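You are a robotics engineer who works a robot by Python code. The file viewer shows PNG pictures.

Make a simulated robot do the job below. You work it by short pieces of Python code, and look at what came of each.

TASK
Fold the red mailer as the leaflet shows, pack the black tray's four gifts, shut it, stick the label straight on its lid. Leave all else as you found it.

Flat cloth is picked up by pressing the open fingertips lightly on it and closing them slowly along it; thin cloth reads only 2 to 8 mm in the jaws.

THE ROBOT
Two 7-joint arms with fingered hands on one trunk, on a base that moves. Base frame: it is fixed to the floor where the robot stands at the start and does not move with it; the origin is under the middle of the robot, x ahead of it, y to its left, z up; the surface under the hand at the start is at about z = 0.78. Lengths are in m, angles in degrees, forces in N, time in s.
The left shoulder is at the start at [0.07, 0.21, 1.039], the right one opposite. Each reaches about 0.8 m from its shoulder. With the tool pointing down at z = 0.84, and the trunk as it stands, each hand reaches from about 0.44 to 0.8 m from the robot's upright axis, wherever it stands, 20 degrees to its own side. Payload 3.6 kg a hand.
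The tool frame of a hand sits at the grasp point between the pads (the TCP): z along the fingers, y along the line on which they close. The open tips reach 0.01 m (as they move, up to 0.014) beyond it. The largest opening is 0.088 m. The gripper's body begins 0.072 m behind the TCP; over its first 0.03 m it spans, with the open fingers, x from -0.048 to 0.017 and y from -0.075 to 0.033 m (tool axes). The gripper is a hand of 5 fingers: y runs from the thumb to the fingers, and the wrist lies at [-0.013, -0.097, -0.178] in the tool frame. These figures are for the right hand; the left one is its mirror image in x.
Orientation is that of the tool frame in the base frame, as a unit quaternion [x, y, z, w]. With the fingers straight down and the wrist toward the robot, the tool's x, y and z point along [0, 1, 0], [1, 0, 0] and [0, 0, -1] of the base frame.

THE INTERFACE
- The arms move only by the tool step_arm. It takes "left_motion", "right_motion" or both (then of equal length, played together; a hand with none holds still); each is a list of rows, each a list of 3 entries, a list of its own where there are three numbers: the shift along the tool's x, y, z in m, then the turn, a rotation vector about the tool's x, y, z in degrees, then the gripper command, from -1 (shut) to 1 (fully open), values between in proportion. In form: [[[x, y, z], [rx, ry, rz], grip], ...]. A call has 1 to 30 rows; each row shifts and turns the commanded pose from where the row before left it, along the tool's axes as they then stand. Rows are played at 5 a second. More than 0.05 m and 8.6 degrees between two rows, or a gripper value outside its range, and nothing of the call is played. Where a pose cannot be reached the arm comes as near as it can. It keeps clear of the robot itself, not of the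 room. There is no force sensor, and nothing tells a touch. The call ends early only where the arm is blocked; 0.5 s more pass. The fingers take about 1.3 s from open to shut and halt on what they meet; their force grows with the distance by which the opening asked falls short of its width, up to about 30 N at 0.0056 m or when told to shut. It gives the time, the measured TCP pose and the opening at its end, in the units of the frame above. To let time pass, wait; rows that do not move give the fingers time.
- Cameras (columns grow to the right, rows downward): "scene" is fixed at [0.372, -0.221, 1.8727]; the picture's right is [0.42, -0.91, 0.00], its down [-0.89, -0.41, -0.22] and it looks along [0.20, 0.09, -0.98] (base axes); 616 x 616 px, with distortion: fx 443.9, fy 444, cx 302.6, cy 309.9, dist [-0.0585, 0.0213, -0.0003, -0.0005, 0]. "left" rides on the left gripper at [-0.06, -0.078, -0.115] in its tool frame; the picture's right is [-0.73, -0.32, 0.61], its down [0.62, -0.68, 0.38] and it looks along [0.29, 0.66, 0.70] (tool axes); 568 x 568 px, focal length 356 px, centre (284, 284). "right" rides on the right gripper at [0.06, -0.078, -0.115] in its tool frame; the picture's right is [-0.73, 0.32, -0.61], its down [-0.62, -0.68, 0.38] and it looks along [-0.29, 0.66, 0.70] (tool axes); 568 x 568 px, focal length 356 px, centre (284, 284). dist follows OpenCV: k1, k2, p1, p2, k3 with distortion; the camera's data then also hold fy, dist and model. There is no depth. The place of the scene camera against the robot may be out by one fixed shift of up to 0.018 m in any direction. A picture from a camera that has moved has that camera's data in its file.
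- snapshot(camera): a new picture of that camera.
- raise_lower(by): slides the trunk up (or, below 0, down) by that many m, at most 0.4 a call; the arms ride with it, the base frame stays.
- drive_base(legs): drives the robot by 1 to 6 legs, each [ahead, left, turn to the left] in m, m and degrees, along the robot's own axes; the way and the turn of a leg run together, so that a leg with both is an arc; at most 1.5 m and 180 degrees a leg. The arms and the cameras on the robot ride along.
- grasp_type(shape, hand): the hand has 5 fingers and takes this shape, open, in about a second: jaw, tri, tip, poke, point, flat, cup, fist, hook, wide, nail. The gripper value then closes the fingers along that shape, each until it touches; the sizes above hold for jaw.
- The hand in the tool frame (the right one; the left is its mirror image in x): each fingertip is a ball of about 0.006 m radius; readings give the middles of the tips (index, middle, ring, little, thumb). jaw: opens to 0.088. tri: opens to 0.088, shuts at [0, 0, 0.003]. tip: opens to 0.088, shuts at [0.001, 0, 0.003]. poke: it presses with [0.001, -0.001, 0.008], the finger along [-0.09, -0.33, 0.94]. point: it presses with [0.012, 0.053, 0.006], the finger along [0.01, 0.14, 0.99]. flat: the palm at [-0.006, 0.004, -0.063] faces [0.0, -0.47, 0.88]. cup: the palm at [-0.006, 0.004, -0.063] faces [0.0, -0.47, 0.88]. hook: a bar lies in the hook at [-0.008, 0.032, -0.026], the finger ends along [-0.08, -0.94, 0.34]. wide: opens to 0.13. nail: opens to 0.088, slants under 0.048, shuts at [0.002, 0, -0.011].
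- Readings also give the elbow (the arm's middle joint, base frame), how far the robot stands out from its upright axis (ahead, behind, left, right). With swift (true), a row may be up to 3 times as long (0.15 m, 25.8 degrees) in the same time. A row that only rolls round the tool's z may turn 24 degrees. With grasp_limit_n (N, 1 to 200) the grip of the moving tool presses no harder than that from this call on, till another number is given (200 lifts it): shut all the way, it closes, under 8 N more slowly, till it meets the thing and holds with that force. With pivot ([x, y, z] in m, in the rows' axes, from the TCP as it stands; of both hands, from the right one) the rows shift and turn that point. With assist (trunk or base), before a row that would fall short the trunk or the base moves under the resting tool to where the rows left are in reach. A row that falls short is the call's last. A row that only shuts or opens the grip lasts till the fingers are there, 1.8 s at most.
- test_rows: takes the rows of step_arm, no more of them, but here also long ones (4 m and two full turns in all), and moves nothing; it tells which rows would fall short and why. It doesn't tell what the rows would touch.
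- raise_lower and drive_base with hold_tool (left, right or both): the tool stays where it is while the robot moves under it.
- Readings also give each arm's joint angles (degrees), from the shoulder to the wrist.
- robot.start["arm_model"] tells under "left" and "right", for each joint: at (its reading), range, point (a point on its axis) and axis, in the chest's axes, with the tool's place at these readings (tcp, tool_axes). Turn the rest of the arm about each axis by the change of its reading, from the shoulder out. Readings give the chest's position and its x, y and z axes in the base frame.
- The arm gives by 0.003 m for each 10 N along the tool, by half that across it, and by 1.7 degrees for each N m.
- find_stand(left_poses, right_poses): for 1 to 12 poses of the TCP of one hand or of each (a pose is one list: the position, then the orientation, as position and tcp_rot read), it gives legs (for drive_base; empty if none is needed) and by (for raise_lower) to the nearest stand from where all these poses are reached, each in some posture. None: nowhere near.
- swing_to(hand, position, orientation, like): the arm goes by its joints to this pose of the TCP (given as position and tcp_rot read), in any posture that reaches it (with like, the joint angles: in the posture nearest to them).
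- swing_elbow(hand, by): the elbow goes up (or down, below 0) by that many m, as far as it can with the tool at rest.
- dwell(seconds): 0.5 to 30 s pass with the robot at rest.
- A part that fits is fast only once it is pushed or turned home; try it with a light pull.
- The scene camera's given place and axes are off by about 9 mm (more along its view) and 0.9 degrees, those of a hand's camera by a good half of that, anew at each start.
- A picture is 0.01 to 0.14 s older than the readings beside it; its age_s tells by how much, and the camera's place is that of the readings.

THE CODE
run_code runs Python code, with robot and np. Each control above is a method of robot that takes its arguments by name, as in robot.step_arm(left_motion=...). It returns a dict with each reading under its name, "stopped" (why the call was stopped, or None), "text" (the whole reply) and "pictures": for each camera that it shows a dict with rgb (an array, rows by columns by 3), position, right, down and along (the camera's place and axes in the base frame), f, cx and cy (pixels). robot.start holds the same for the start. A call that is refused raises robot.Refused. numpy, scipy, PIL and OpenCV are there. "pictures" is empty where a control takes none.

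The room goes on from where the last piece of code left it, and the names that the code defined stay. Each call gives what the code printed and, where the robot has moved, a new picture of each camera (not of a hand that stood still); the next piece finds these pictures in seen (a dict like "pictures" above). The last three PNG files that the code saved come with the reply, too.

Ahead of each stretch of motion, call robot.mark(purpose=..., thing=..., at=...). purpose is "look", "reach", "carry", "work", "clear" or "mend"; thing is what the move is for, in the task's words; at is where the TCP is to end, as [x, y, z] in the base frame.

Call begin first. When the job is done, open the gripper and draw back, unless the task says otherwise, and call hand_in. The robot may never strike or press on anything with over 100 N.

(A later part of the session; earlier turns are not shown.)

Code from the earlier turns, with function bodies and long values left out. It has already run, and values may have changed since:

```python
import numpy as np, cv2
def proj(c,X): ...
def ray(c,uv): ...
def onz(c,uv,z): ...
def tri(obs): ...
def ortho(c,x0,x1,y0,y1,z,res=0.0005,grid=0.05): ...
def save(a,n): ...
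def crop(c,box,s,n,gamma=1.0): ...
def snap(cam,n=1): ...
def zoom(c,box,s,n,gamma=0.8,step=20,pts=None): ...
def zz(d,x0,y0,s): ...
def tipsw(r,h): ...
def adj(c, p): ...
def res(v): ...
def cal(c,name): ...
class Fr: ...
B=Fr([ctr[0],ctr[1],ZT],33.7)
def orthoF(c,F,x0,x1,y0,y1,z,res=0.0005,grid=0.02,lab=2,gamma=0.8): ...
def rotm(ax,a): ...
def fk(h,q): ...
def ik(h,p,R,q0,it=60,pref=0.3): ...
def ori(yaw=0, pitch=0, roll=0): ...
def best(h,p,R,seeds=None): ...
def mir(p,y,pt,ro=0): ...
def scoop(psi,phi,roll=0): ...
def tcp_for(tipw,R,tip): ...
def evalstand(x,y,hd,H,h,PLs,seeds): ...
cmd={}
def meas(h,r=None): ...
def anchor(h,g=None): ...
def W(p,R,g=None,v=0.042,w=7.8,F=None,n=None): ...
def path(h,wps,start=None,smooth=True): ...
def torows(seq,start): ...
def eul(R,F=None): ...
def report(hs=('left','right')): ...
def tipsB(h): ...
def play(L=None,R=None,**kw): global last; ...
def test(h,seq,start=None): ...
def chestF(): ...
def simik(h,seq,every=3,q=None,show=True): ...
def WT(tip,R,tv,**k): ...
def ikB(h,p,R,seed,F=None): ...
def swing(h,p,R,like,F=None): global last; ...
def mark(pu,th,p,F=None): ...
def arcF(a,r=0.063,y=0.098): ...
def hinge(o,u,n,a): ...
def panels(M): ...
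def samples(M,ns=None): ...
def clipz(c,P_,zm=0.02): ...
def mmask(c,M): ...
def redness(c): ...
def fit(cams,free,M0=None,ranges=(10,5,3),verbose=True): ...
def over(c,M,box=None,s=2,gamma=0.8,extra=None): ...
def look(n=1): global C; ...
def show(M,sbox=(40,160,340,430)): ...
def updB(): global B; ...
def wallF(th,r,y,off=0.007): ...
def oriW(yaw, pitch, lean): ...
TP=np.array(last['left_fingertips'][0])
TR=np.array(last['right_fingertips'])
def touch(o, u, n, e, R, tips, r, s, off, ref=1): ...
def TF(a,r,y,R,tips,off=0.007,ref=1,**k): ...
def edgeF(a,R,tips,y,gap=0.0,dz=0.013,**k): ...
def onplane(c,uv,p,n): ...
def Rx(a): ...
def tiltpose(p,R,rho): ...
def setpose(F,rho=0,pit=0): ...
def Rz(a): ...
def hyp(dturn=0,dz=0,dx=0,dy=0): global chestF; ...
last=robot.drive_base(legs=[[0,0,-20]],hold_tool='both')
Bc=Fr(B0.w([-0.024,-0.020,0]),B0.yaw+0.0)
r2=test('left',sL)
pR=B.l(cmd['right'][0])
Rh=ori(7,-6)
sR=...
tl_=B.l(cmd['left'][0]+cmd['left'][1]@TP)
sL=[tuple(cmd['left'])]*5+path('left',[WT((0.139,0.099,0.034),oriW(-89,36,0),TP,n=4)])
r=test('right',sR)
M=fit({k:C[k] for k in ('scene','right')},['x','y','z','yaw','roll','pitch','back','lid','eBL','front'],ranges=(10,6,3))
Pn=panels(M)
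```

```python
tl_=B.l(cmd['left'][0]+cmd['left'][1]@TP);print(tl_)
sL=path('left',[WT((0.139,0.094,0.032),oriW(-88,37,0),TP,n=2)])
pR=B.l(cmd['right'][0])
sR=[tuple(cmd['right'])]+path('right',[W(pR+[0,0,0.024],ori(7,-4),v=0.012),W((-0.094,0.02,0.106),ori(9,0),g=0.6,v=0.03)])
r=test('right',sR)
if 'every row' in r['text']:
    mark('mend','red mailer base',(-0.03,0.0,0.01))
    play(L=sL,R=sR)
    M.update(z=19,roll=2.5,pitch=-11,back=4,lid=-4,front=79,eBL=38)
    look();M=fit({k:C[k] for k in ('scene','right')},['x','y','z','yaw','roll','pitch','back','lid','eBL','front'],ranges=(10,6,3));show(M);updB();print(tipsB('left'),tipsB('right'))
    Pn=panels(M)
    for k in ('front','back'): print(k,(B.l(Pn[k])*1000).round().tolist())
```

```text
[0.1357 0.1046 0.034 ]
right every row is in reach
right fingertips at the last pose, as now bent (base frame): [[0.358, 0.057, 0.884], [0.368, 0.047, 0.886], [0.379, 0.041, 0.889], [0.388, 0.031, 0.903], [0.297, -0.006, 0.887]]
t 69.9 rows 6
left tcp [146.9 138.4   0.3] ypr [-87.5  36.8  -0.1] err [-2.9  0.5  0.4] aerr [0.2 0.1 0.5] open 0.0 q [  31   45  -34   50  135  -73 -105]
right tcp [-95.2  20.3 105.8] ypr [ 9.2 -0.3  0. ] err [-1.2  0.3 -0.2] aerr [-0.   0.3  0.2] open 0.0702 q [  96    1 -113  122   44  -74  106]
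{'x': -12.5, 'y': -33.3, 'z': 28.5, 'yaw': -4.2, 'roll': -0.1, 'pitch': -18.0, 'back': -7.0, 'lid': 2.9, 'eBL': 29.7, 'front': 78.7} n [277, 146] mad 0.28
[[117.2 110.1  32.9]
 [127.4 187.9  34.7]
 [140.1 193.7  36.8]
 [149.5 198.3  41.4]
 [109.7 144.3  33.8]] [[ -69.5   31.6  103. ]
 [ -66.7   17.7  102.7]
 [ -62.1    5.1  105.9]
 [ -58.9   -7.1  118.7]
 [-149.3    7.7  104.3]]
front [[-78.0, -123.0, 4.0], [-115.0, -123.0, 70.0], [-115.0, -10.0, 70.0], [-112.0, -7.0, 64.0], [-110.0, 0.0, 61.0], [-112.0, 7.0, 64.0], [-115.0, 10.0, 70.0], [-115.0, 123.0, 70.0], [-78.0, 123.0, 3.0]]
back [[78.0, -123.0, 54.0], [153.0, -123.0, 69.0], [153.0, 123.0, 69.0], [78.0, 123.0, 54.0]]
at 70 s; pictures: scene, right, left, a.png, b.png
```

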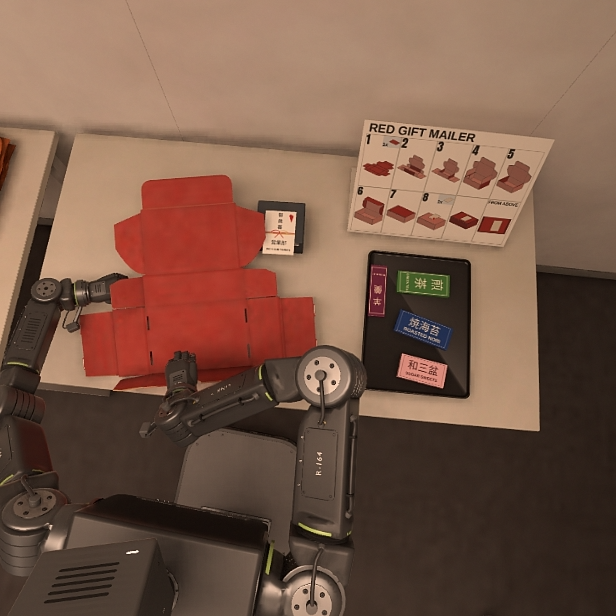

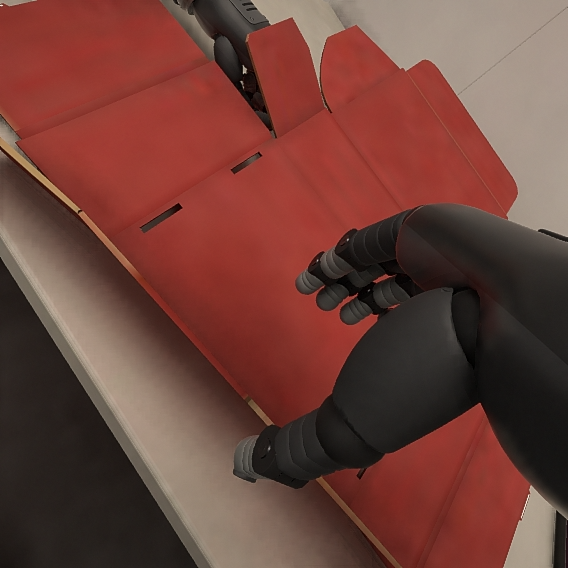

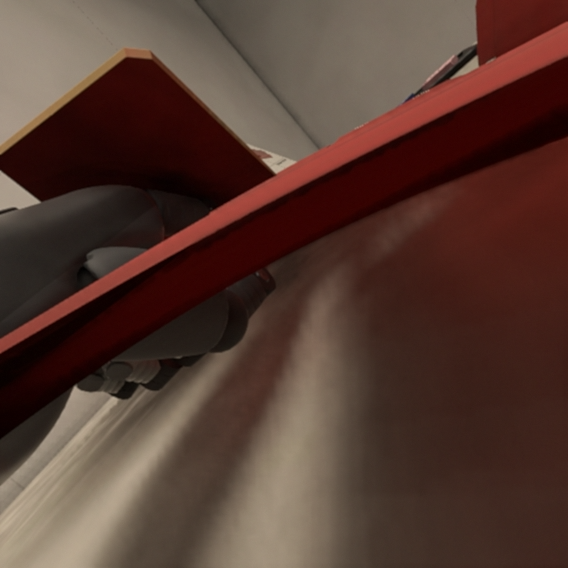

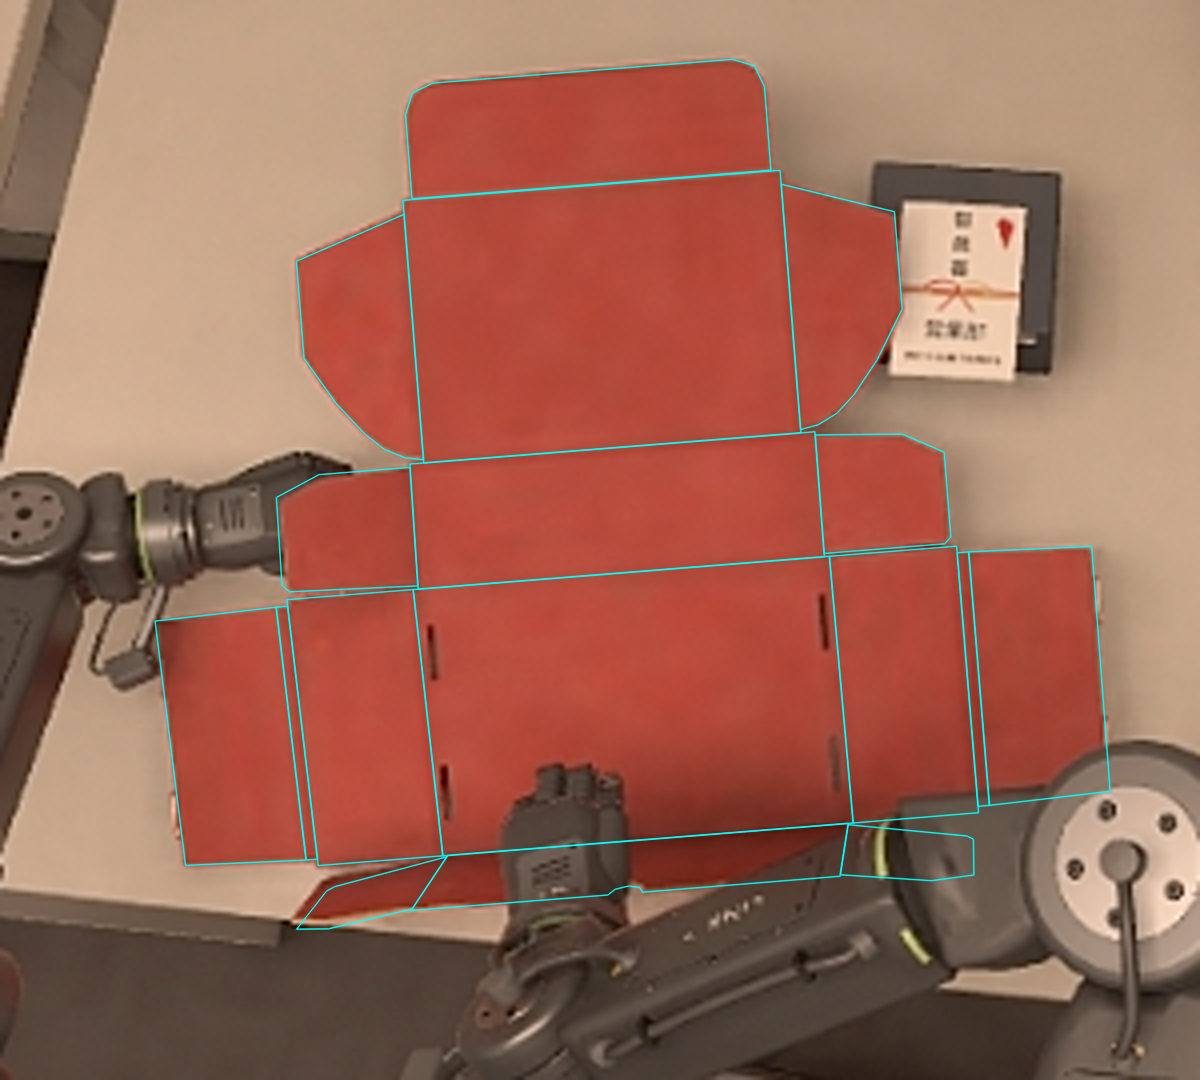

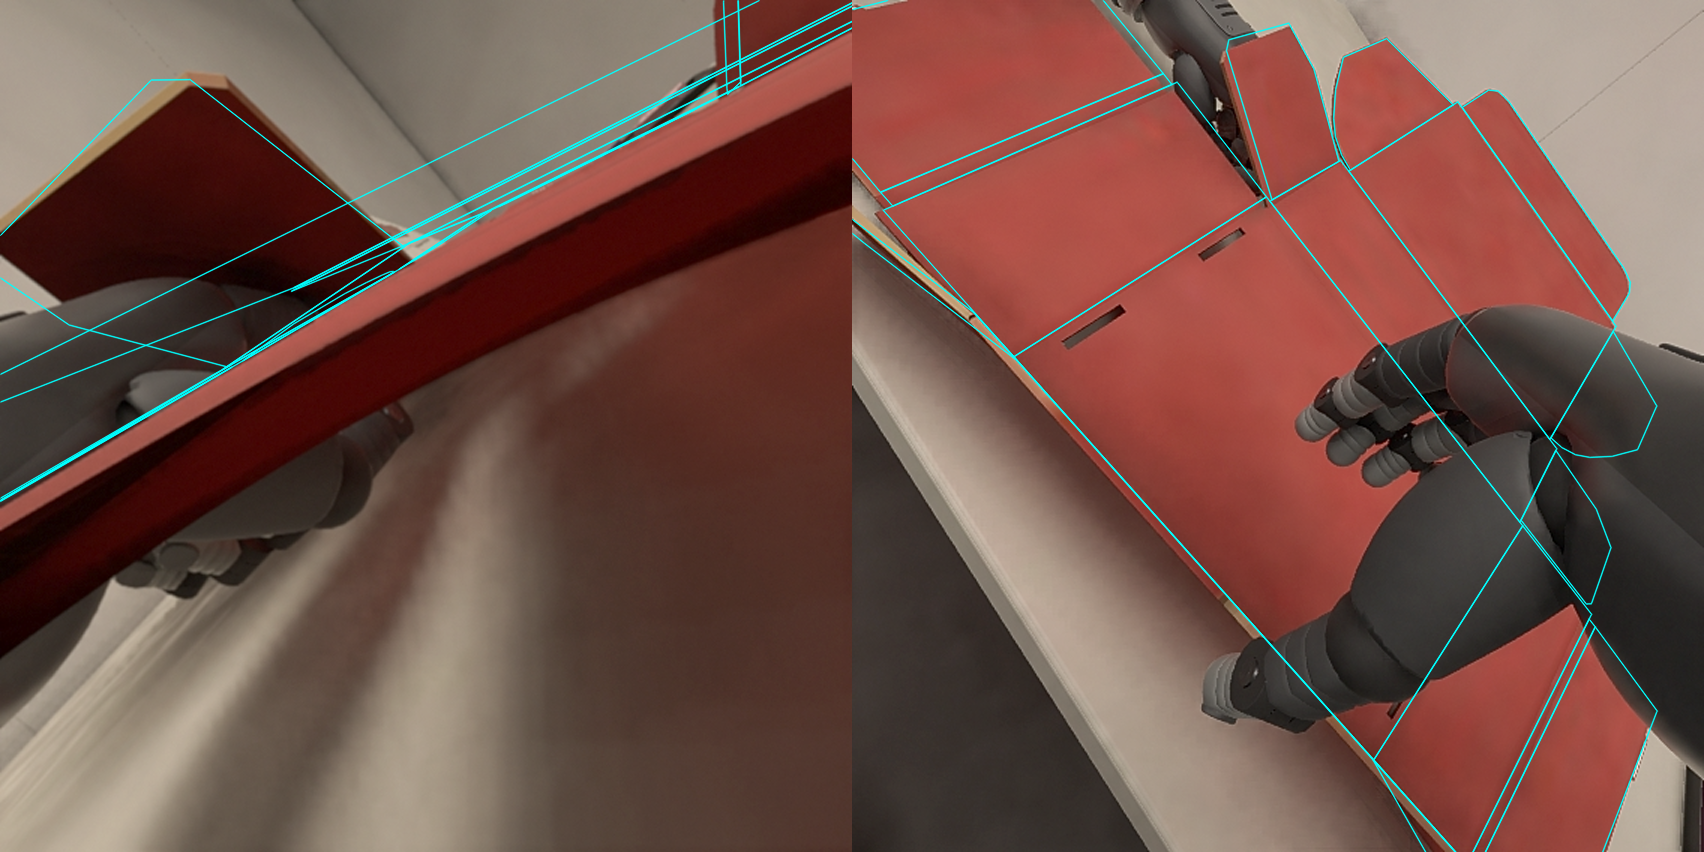

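```python
print('cam',B.l(C['left']['position']),eul(meas('left')[1]))
Mt=fit(C,['x','y','z','yaw','roll','pitch','back','lid','eBL','sL'],M0=dict(M,pitch=-15,z=23,back=0),ranges=(8,5,3))
print(B.l(panels(Mt)['iL']),B.l(panels(Mt)['dR']))
Rh=ori(10,-1)
sR=path('right',[W((-0.075,0.012,0.106),ori(12,-1),g=0.3,v=0.03),W((-0.036,0.008,0.09),Rh,g=0.2,v=0.03),W((-0.033,0.008,0.045),Rh,v=0.025),W((-0.033,0.008,0.022),Rh,v=0.01)])
for p,R,g in sR: print((B.l(p+TR[[0,4]]@R.T)*1000).round().ravel())
test('right',sR)
qL=np.array(last['left_joint angles'])
for nm,tip,R in [('in',(0.135,0.107,0.034),oriW(-83,35,0)),('45',(0.128,0.107,0.046),oriW(-84,34,0)),('mid',(0.09,0.105,0.064),oriW(-88,30,10)),('end',(0.032,0.105,0.046),oriW(-92,22,40))]:
    print(nm,ikB('left',np.array(tip)-R@TP,R,qL))
```

```text
cam [0.0441 0.2769 0.0402] [-83.1  36.8  -0.1]
{'x': -12.2, 'y': -33.7, 'z': 25.6, 'yaw': -4.3, 'roll': -0.6, 'pitch': -17.2, 'back': -1.0, 'lid': -3.0, 'eBL': 31.1, 'sL': 2.3} n [276, 16, 152] mad 0.33
[[-0.0748  0.2094  0.004 ]
 [-0.0732  0.2839  0.0068]
 [ 0.071   0.2841  0.0516]
 [ 0.0742  0.2097  0.0503]] [[ 0.1535 -0.1147  0.0733]
 [ 0.1552 -0.1256  0.0747]
 [ 0.1608 -0.1376  0.0772]
 [ 0.1703 -0.1485  0.0805]
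 [ 0.1894 -0.1644  0.0866]
 [ 0.2173 -0.1818  0.0948]
 [ 0.2747 -0.1817  0.1083]
 [ 0.2985 -0.1145  0.1072]]
[ -50.   24.  101. -112.    5.  103.]
[-18.  20.  95. -81.   2.  97.]
[ -5.  19.  79. -68.   2.  81.]
[ -3.  19.  52. -66.   2.  54.]
[ -3.  19.  34. -66.   2.  37.]
[ -3.  19.  23. -66.   2.  25.]
[ -3.  19.  17. -66.   2.  19.]
right every row is in reach
right fingertips at the last pose, as now bent (base frame): [[0.428, 0.085, 0.801], [0.436, 0.074, 0.801], [0.446, 0.064, 0.804], [0.455, 0.054, 0.817], [0.367, 0.028, 0.804]]
in (array([  36.2852,   41.2423,  -32.761 ,   42.556 ,  128.8524,  -76.004 , -104.4337]), np.float64(0.0), np.float64(0.0), 5, array([-140.,  322.,  199.]))
45 (array([  34.506 ,   44.113 ,  -32.8065,   49.2176,  128.8514,  -74.4196, -101.0243]), np.float64(0.0), np.float64(0.0), 7, array([-148.,  337.,  202.]))
mid (array([  22.3381,   51.163 ,  -24.5691,   71.6079,  124.306 ,  -67.2119, -100.3161]), np.float64(0.0), np.float64(0.0), 14, array([-189.,  378.,  202.]))
end (array([  -8.9789,   51.4015,   -1.5173,  101.1942,  109.8834,  -48.6633, -116.1348]), np.float64(0.0), np.float64(0.0), 32, array([-286.,  412.,  184.]))
at 70 s; pictures: scene
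```

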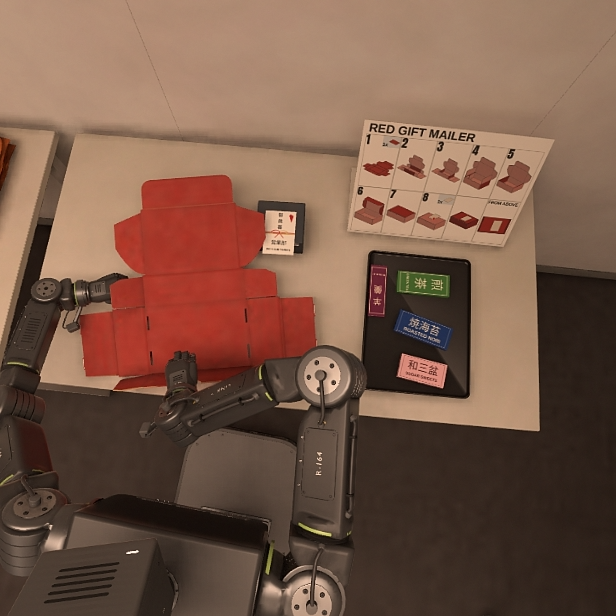

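```python
tl_=B.l(cmd['left'][0]+cmd['left'][1]@TP);RL=B.R.T@cmd['left'][1];print(tl_)
sR=path('right',[W((-0.075,0.012,0.106),ori(12,-1),g=0.3,v=0.03),W((-0.036,0.008,0.09),Rh,g=0.2,v=0.03),W((-0.033,0.008,0.05),Rh,v=0.025),W((-0.033,0.008,0.030),Rh,v=0.01)])
sL=[tuple(cmd['left'])]*len(sR)+path('left',[WT(tl_+[0.018,0.002,0.0],RL,TP,n=3)])
sR+=path('right',[W((-0.031,0.008,0.022),Rh,n=2),W((-0.030,0.008,0.001),Rh,v=0.007)],start=sR[-1])
mark('mend','red mailer base',(-0.03,0.008,0.01))
play(L=sL,R=sR)
M.update(z=0,roll=0,pitch=0,back=42,lid=-6,sR=0,sL=0,front=79,eBL=35)
look();M=fit({k:C[k] for k in ('scene','right')},['x','y','yaw','back','lid','eBL'],ranges=(14,10,6,3));show(M);updB();print(tipsB('left'),tipsB('right'))
```

```text
[0.1191 0.109  0.032 ]
t 73.1 rows 13
left tcp [138.6 158.1  -2.9] ypr [-82.9  36.4  -0.1] err [-5.8  2.5 -2.8] aerr [0.6 0.2 0.6] open 0.0807 q [  37   42  -36   40  133  -77 -107]
right tcp [-28.5   8.8  10. ] ypr [ 9.9  0.3 -0.1] err [1.5 0.8 9. ] aerr [ 0.1 -1.3 -0.1] open 0.0527 q [  80    1 -116   98   34  -64   96]
{'x': -7.2, 'y': -35.4, 'yaw': -4.7, 'back': 43.4, 'lid': -3.7, 'eBL': 44.6} n [285, 64] mad 0.36
[[126.7 121.3  22.8]
 [135.2 195.1  31.7]
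 [147.8 201.   33.8]
 [157.1 205.7  38.4]
 [118.  151.2  30.5]] [[ -3.3  19.9   6.1]
 [ -0.1   6.6   6.6]
 [  2.2  -6.3  10.9]
 [  6.9 -18.6  20.5]
 [-65.8   4.7   6.9]]
at 75 s; pictures: scene, right, left, a.png, b.png
```

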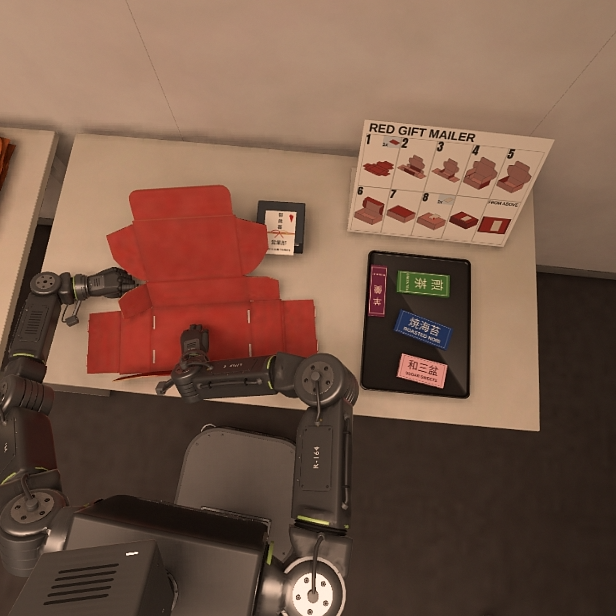

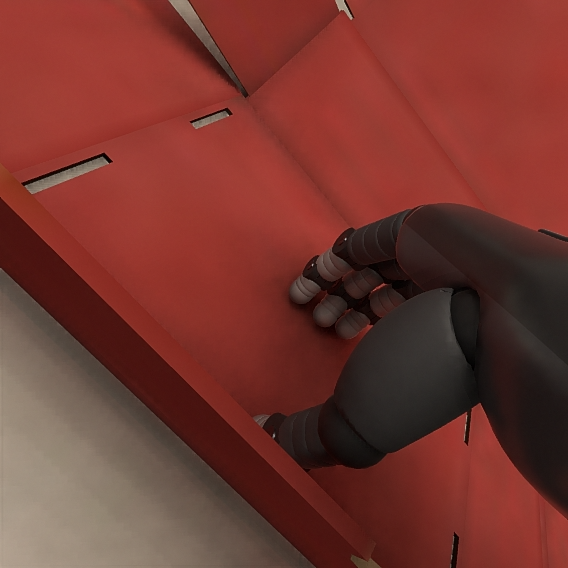

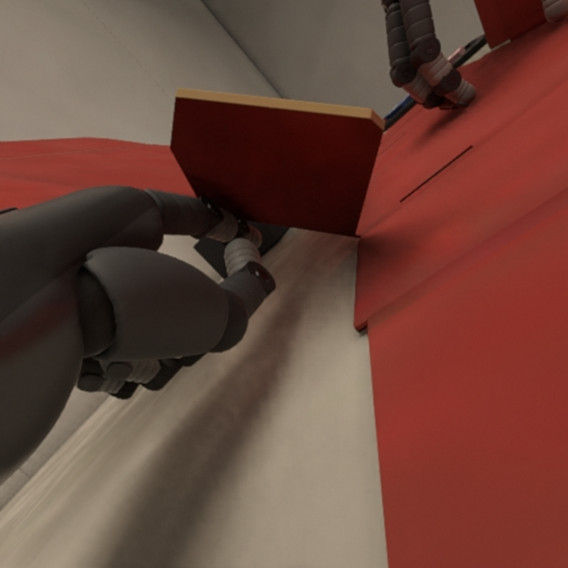

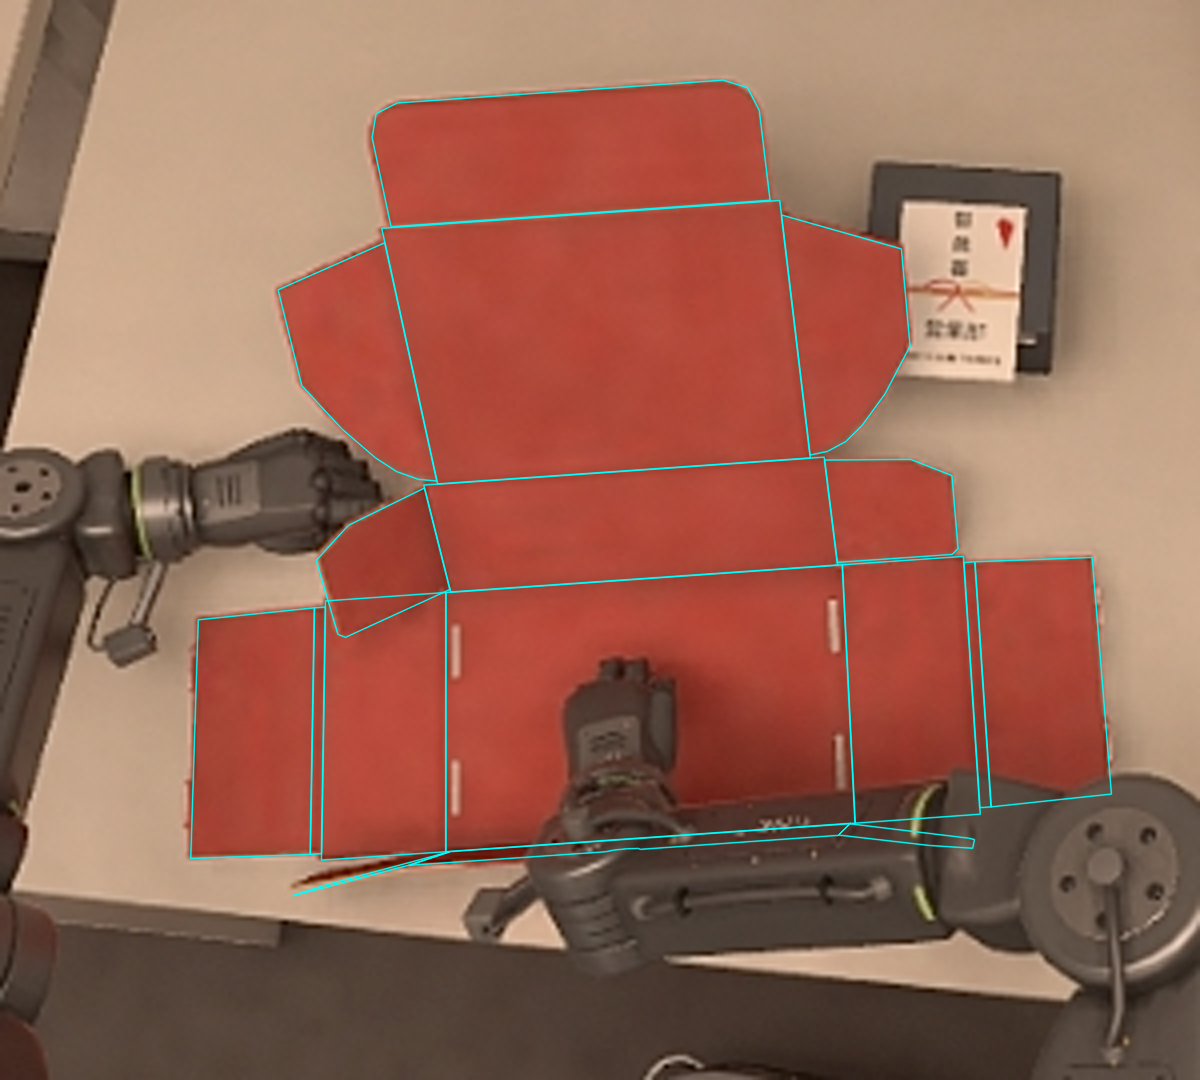

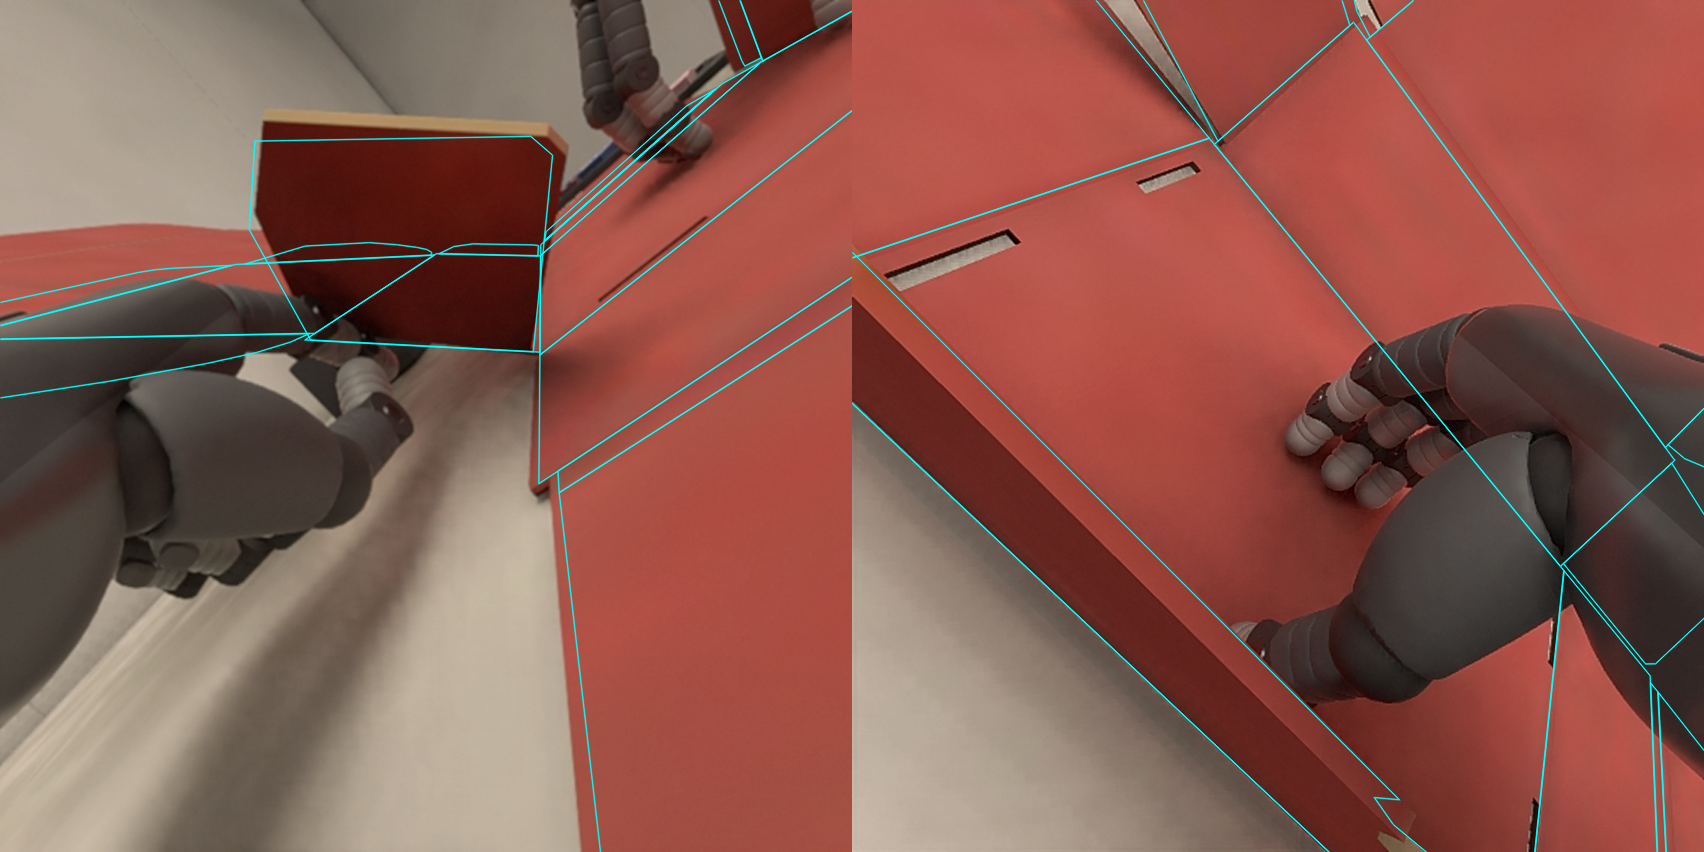

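```python
tl_=B.l(cmd['left'][0]+cmd['left'][1]@TP);print(tl_)
def wallB(th,r,y,off):
    a=np.radians(th);return (0.082+r*np.cos(a)+off*np.sin(a),y,0.001+r*np.sin(a)-off*np.cos(a))
sL=path('left',[WT((0.134,0.100,0.033),oriW(-85,36,0),TP,v=0.008),WT(wallB(56,0.062,0.098,0.010),oriW(-87,34,2),TP,v=0.011),WT(wallB(74,0.062,0.098,0.006),oriW(-90,32,6),TP,v=0.012),WT(wallB(92,0.062,0.098,0.004),oriW(-95,30,11),TP,v=0.012)])
simik('left',sL,2);r=test('left',sL)
if 'every row' in r['text']:
    mark('work','red mailer back wall',B.l(sL[-1][0]))
    play(L=sL)
    M.update(back=90,lid=0,eBL=30)
    look();M=fit(C,['x','y','yaw','back','lid','eBL'],ranges=(14,10,6,3));show(M);updB();print(tipsB('left'));report()
```

```text
[0.1305 0.114  0.032 ]
0 [  43.   38.  -40.   30.  134.  -81. -110.] e0.0 a0.0 m0 elb [-128.  298.  209.] wr [135. 334.  86.]
2 [  42.   40.  -38.   38.  130.  -79. -107.] e0.0 a0.0 m1 elb [-134.  310.  208.] wr [138. 325. 102.]
4 [  36.   45.  -35.   53.  128.  -75. -104.] e0.0 a0.0 m5 elb [-154.  338.  208.] wr [126. 321. 127.]
6 [  33.   50.  -36.   64.  127.  -73. -106.] e0.0 a0.0 m7 elb [-169.  362.  215.] wr [112. 315. 149.]
min margin 0.0 bad 0
left every row is in reach
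left fingertips at the last pose, as now bent (base frame): [[0.462, 0.189, 0.848], [0.447, 0.266, 0.861], [0.457, 0.275, 0.866], [0.464, 0.281, 0.873], [0.444, 0.221, 0.85]]
t 77.0 rows 7
left tcp [101.4 145.1  39.7] ypr [-94.5  29.1  10.5] err [-3.6  1.2 -0.5] aerr [-0.1  0.4  0.6] open 0.0807 q [  31   52  -35   67  128  -71 -105]
{'x': -7.8, 'y': -36.2, 'yaw': -4.4, 'back': 95.3, 'lid': -1.1, 'eBL': 11.9} n [262, 226, 46] mad 0.69
[[ 85.  101.1  62.9]
 [106.  173.7  79. ]
 [118.8 176.5  84.1]
 [127.7 178.6  90.8]
 [ 81.3 134.9  68.5]]
left tcp [102.8 145.4  39.7] ypr [-94.8  29.1  10.5] err [-3.6  1.2 -0.5] aerr [-0.1  0.4  0.6] open 0.0807 q [  31   52  -35   67  128  -71 -105]
right tcp [-32.3  13.   10.9] ypr [10.5 -0.   0.1] err [2.6 2.5 9.9] aerr [ 0.3 -0.9  0.3] open 0.0471 q [  81    1 -116   98   35  -63   96]
at 77 s; pictures: scene, right, left, a.png, b.png
```

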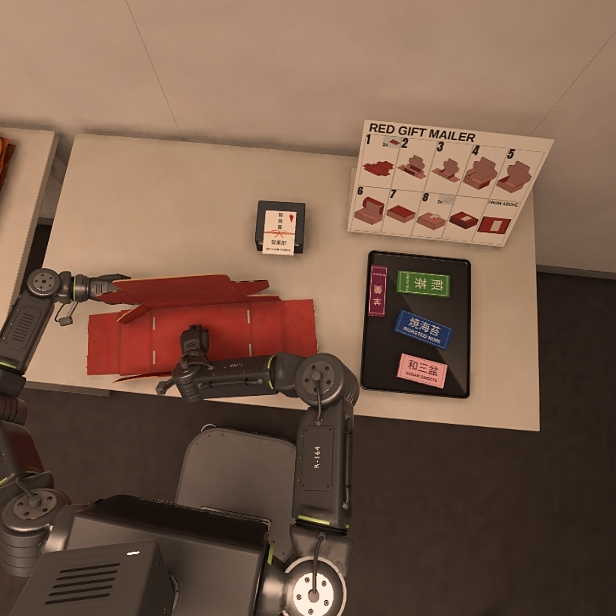

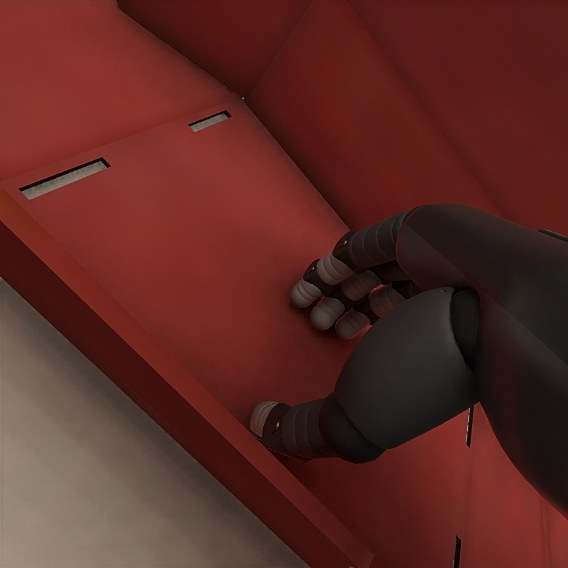

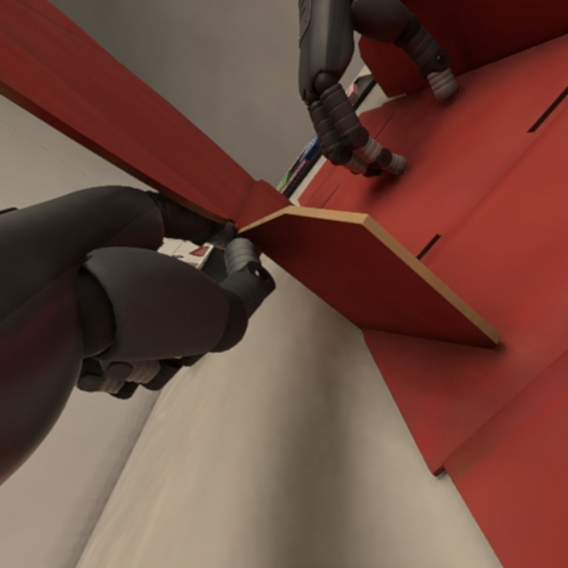

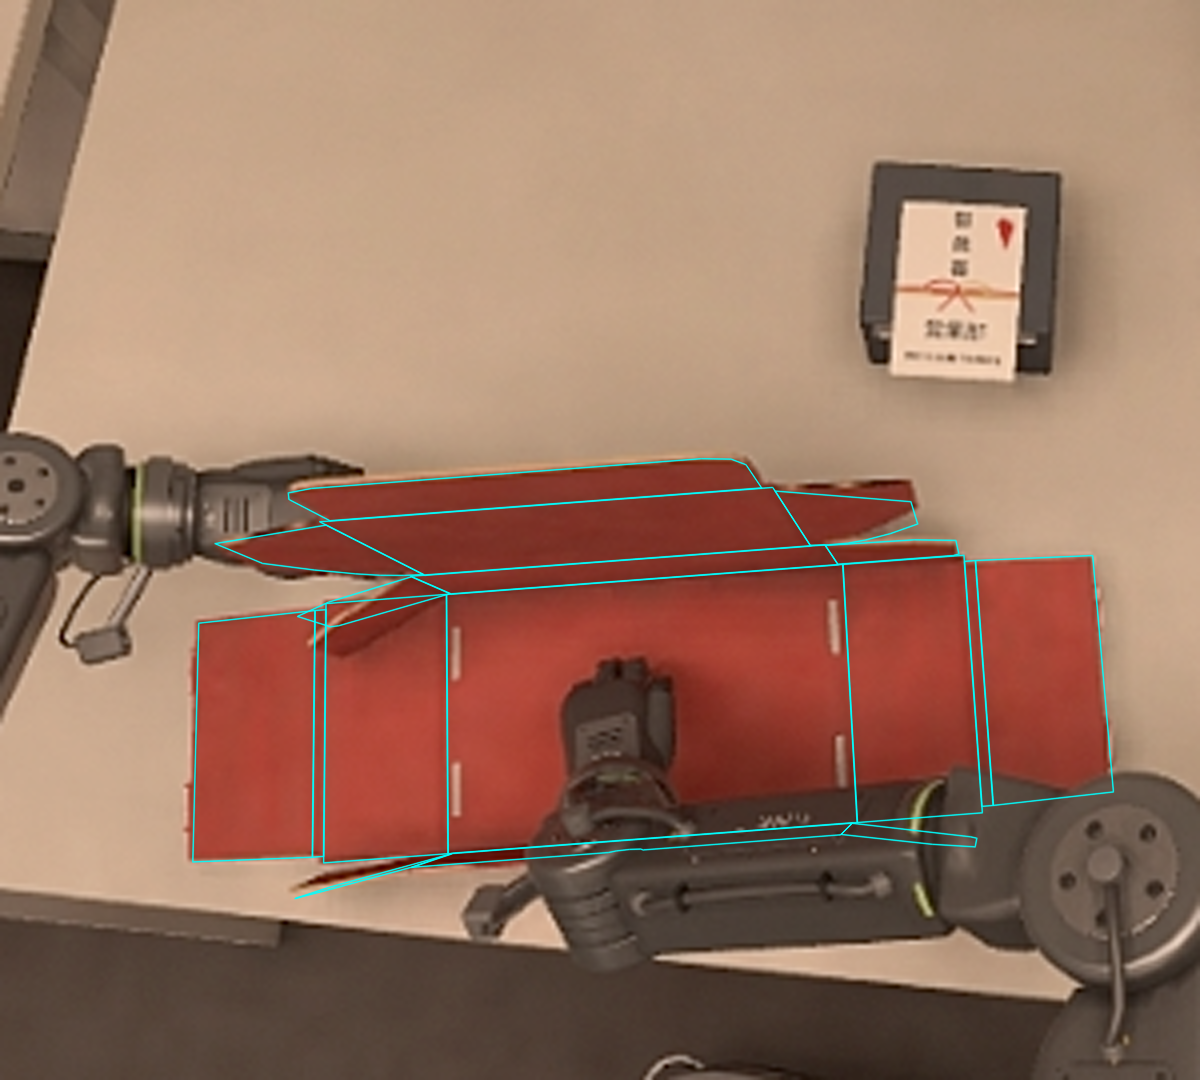

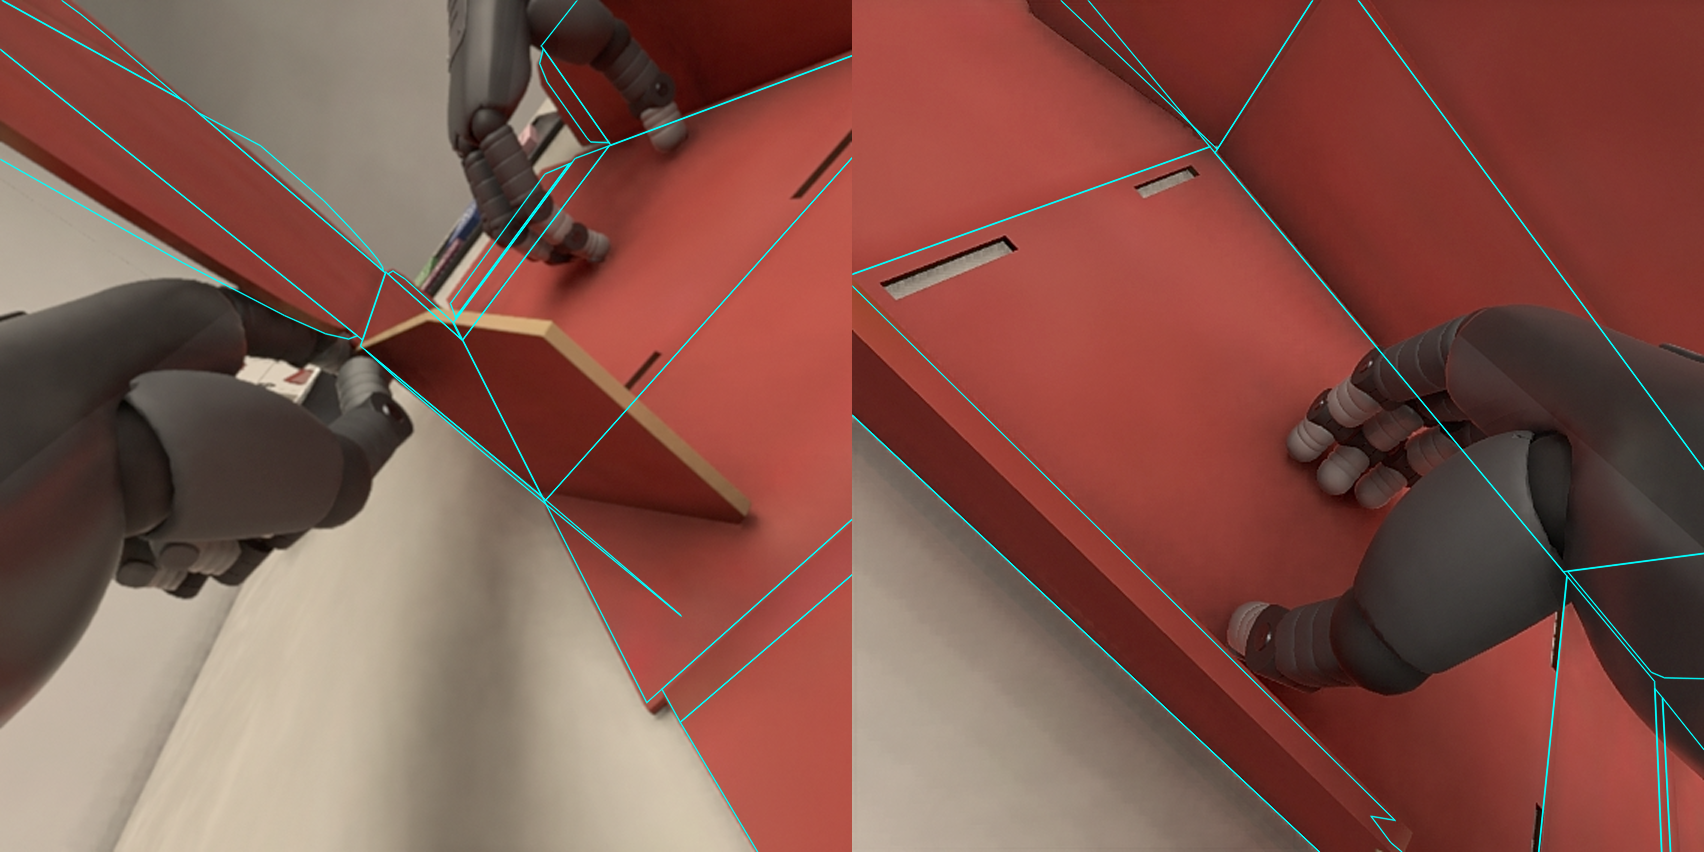

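```python
sL=path('left',[WT(wallB(105,0.063,0.098,0.004),oriW(-97,28,19),TP,v=0.009),WT(wallB(118,0.063,0.098,0.004),oriW(-99,26,28),TP,v=0.009)])
r=test('left',sL)
if 'every row' in r['text']:
    mark('work','red mailer back wall',B.l(sL[-1][0]))
    play(L=sL)
    M.update(back=118,lid=0,eBL=10,dR=-8)
    look();M=fit(C,['x','y','yaw','back','lid'],ranges=(14,10,6,3));show(M);updB();print(tipsB('left'));report()
```

```text
left every row is in reach
left fingertips at the last pose, as now bent (base frame): [[0.438, 0.178, 0.841], [0.419, 0.247, 0.87], [0.428, 0.253, 0.879], [0.434, 0.257, 0.888], [0.419, 0.205, 0.848]]
t 78.2 rows 3
left tcp [ 83.5 145.3  49.7] ypr [-99.2  21.6  26.7] err [-0.8  0.9  2.4] aerr [-0.1  1.   0.8] open 0.0807 q [  22   60  -33   86  126  -57 -114]
{'x': -16.0, 'y': -35.5, 'yaw': -1.6, 'back': 105.4, 'lid': 5.7} n [421, 214] mad 0.4
[[ 71.9  96.6  62.5]
 [ 92.2 165.6  90.8]
 [103.2 166.8  99.5]
 [109.8 167.6 108.7]
 [ 69.1 130.1  70. ]]
left tcp [ 98.8 140.5  49.7] ypr [-102.1   21.6   26.7] err [-0.7  0.9  2.4] aerr [-0.1  1.   0.8] open 0.0807 q [  22   60  -33   86  126  -57 -114]
right tcp [-25.3  14.1  11.3] ypr [7.9 0.  0.3] err [ 0.9  2.5 10.3] aerr [ 0.4 -1.   0.5] open 0.0486 q [  81    1 -116   98   35  -63   96]
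at 78 s; pictures: scene, left, a.png, b.png
```

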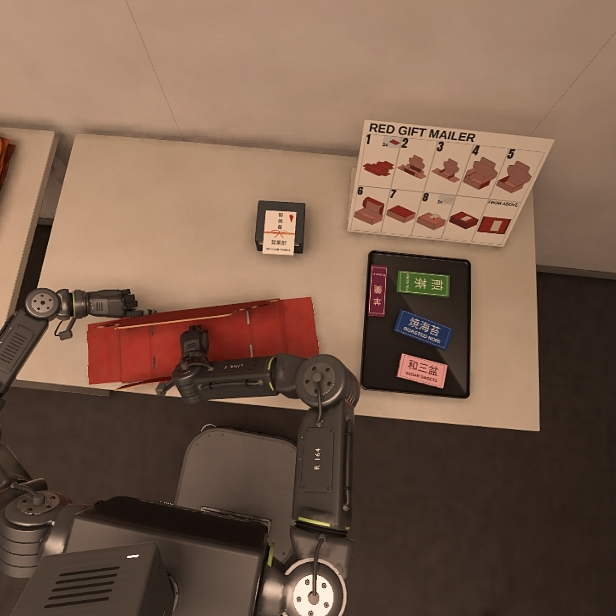

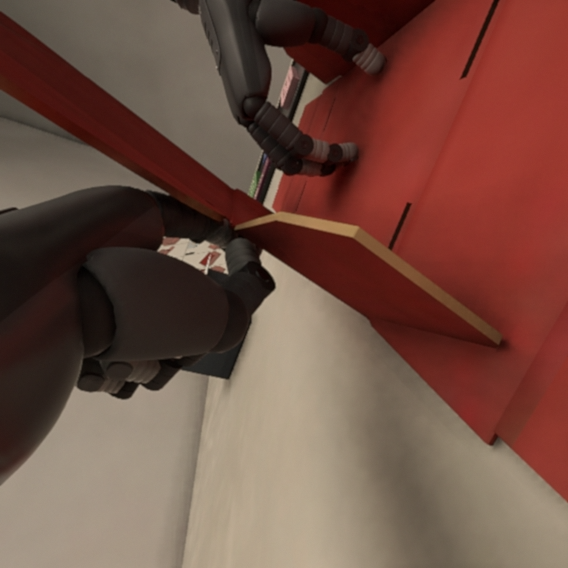

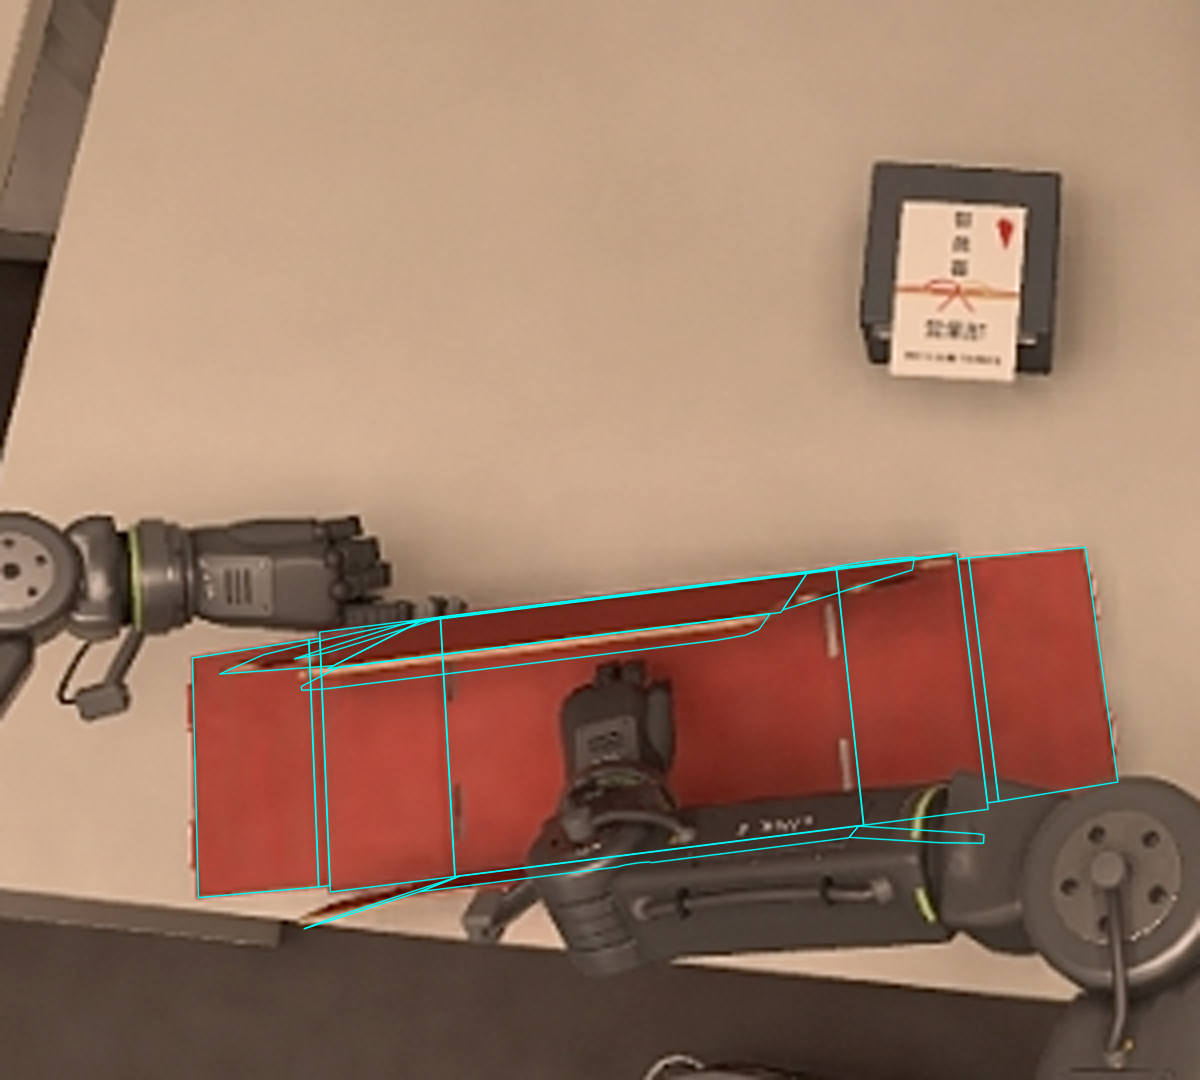

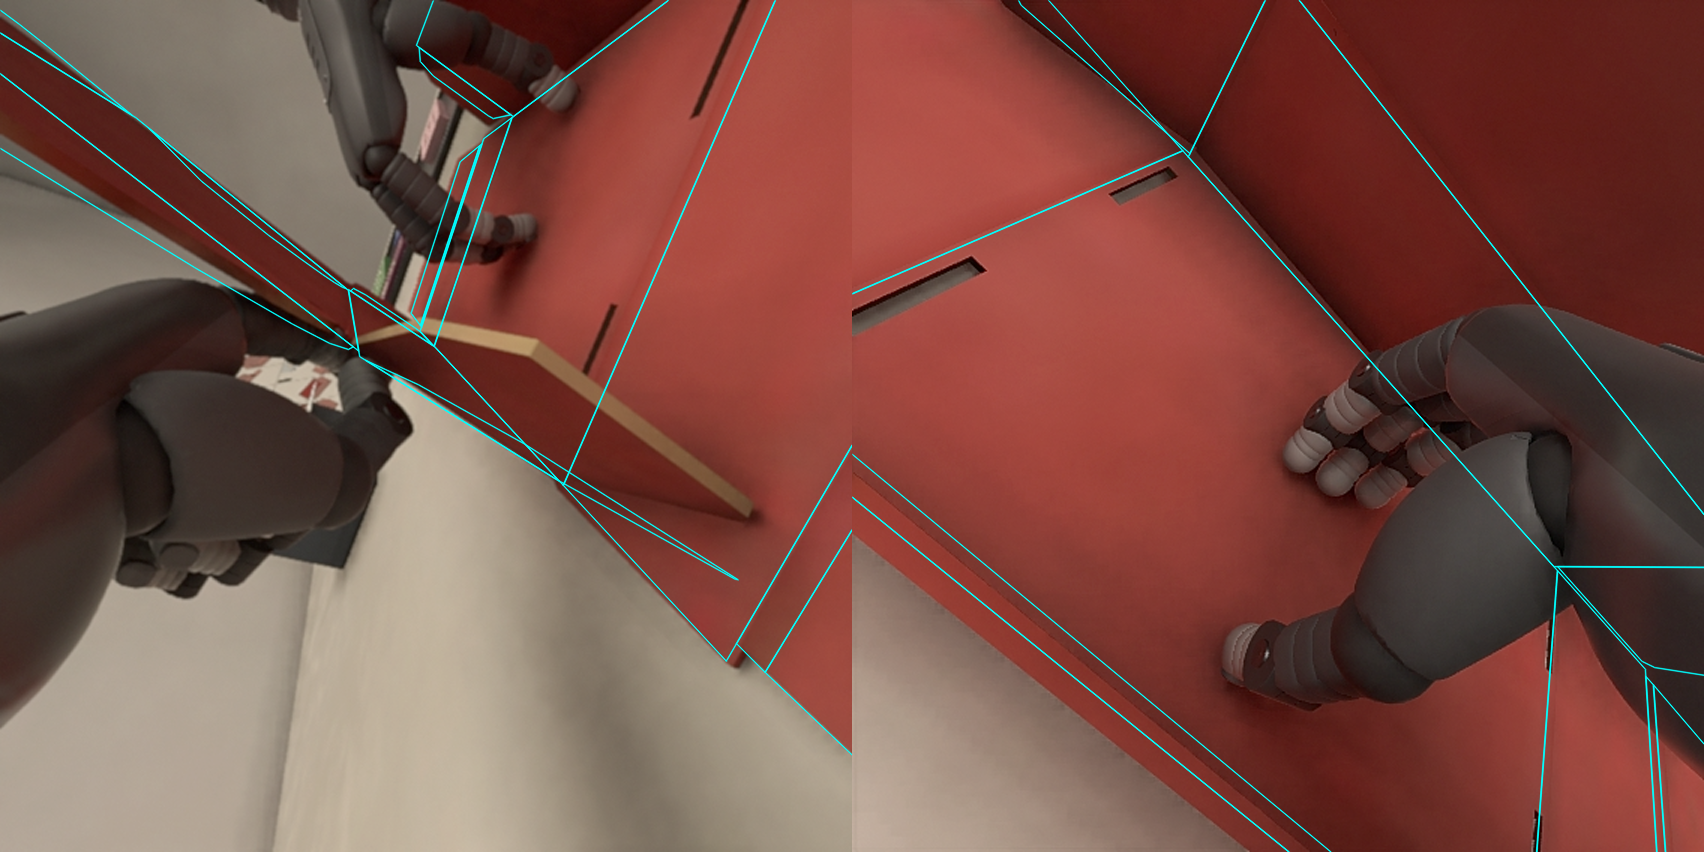

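```python
sL=path('left',[WT(wallB(114,0.064,0.090,0.005),oriW(-101,25,30),TP,v=0.008),WT(wallB(128,0.062,0.086,0.004),oriW(-101,24,36),TP,v=0.008)])
r=test('left',sL)
if 'every row' in r['text']:
    mark('work','red mailer back wall',B.l(sL[-1][0]))
    play(L=sL)
    M.update(back=122,lid=0,eBL=5,dR=-8)
    look();M=fit(C,['x','y','yaw','back','lid'],ranges=(14,10,6,3));show(M);updB();print(tipsB('left'));report()
```

```text
left every row is in reach
left fingertips at the last pose, as now bent (base frame): [[0.424, 0.159, 0.835], [0.4, 0.223, 0.87], [0.407, 0.229, 0.88], [0.412, 0.232, 0.89], [0.403, 0.184, 0.844]]
t 79.7 rows 4
left tcp [ 75.9 134.2  49.1] ypr [-102.7   16.6   35.2] err [-1.1  1.8  1.5] aerr [-0.4  0.1  0.5] open 0.0002 q [  12   66  -30   99  123  -42 -116]
{'x': -18.5, 'y': -35.7, 'yaw': -1.3, 'back': 129.7, 'lid': -5.0} n [236, 254, 2] mad 0.36
[[ 47.2  90.2  52.6]
 [ 65.3 157.1  89.5]
 [ 74.7 158.2 100. ]
 [ 79.8 158.7 110.1]
 [ 47.  122.   64. ]]
left tcp [ 79.2 134.   49.1] ypr [-103.    16.6   35.2] err [-1.1  1.8  1.5] aerr [-0.4  0.1  0.5] open 0.0002 q [  12   66  -30   99  123  -42 -116]
right tcp [-22.5  13.1  10.3] ypr [ 7.7 -0.2  0.1] err [1.1 1.  9.3] aerr [ 0.2 -0.8  0.6] open 0.0488 q [  80    1 -116   98   35  -63   95]
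at 80 s; pictures: scene, left, a.png, b.png
```

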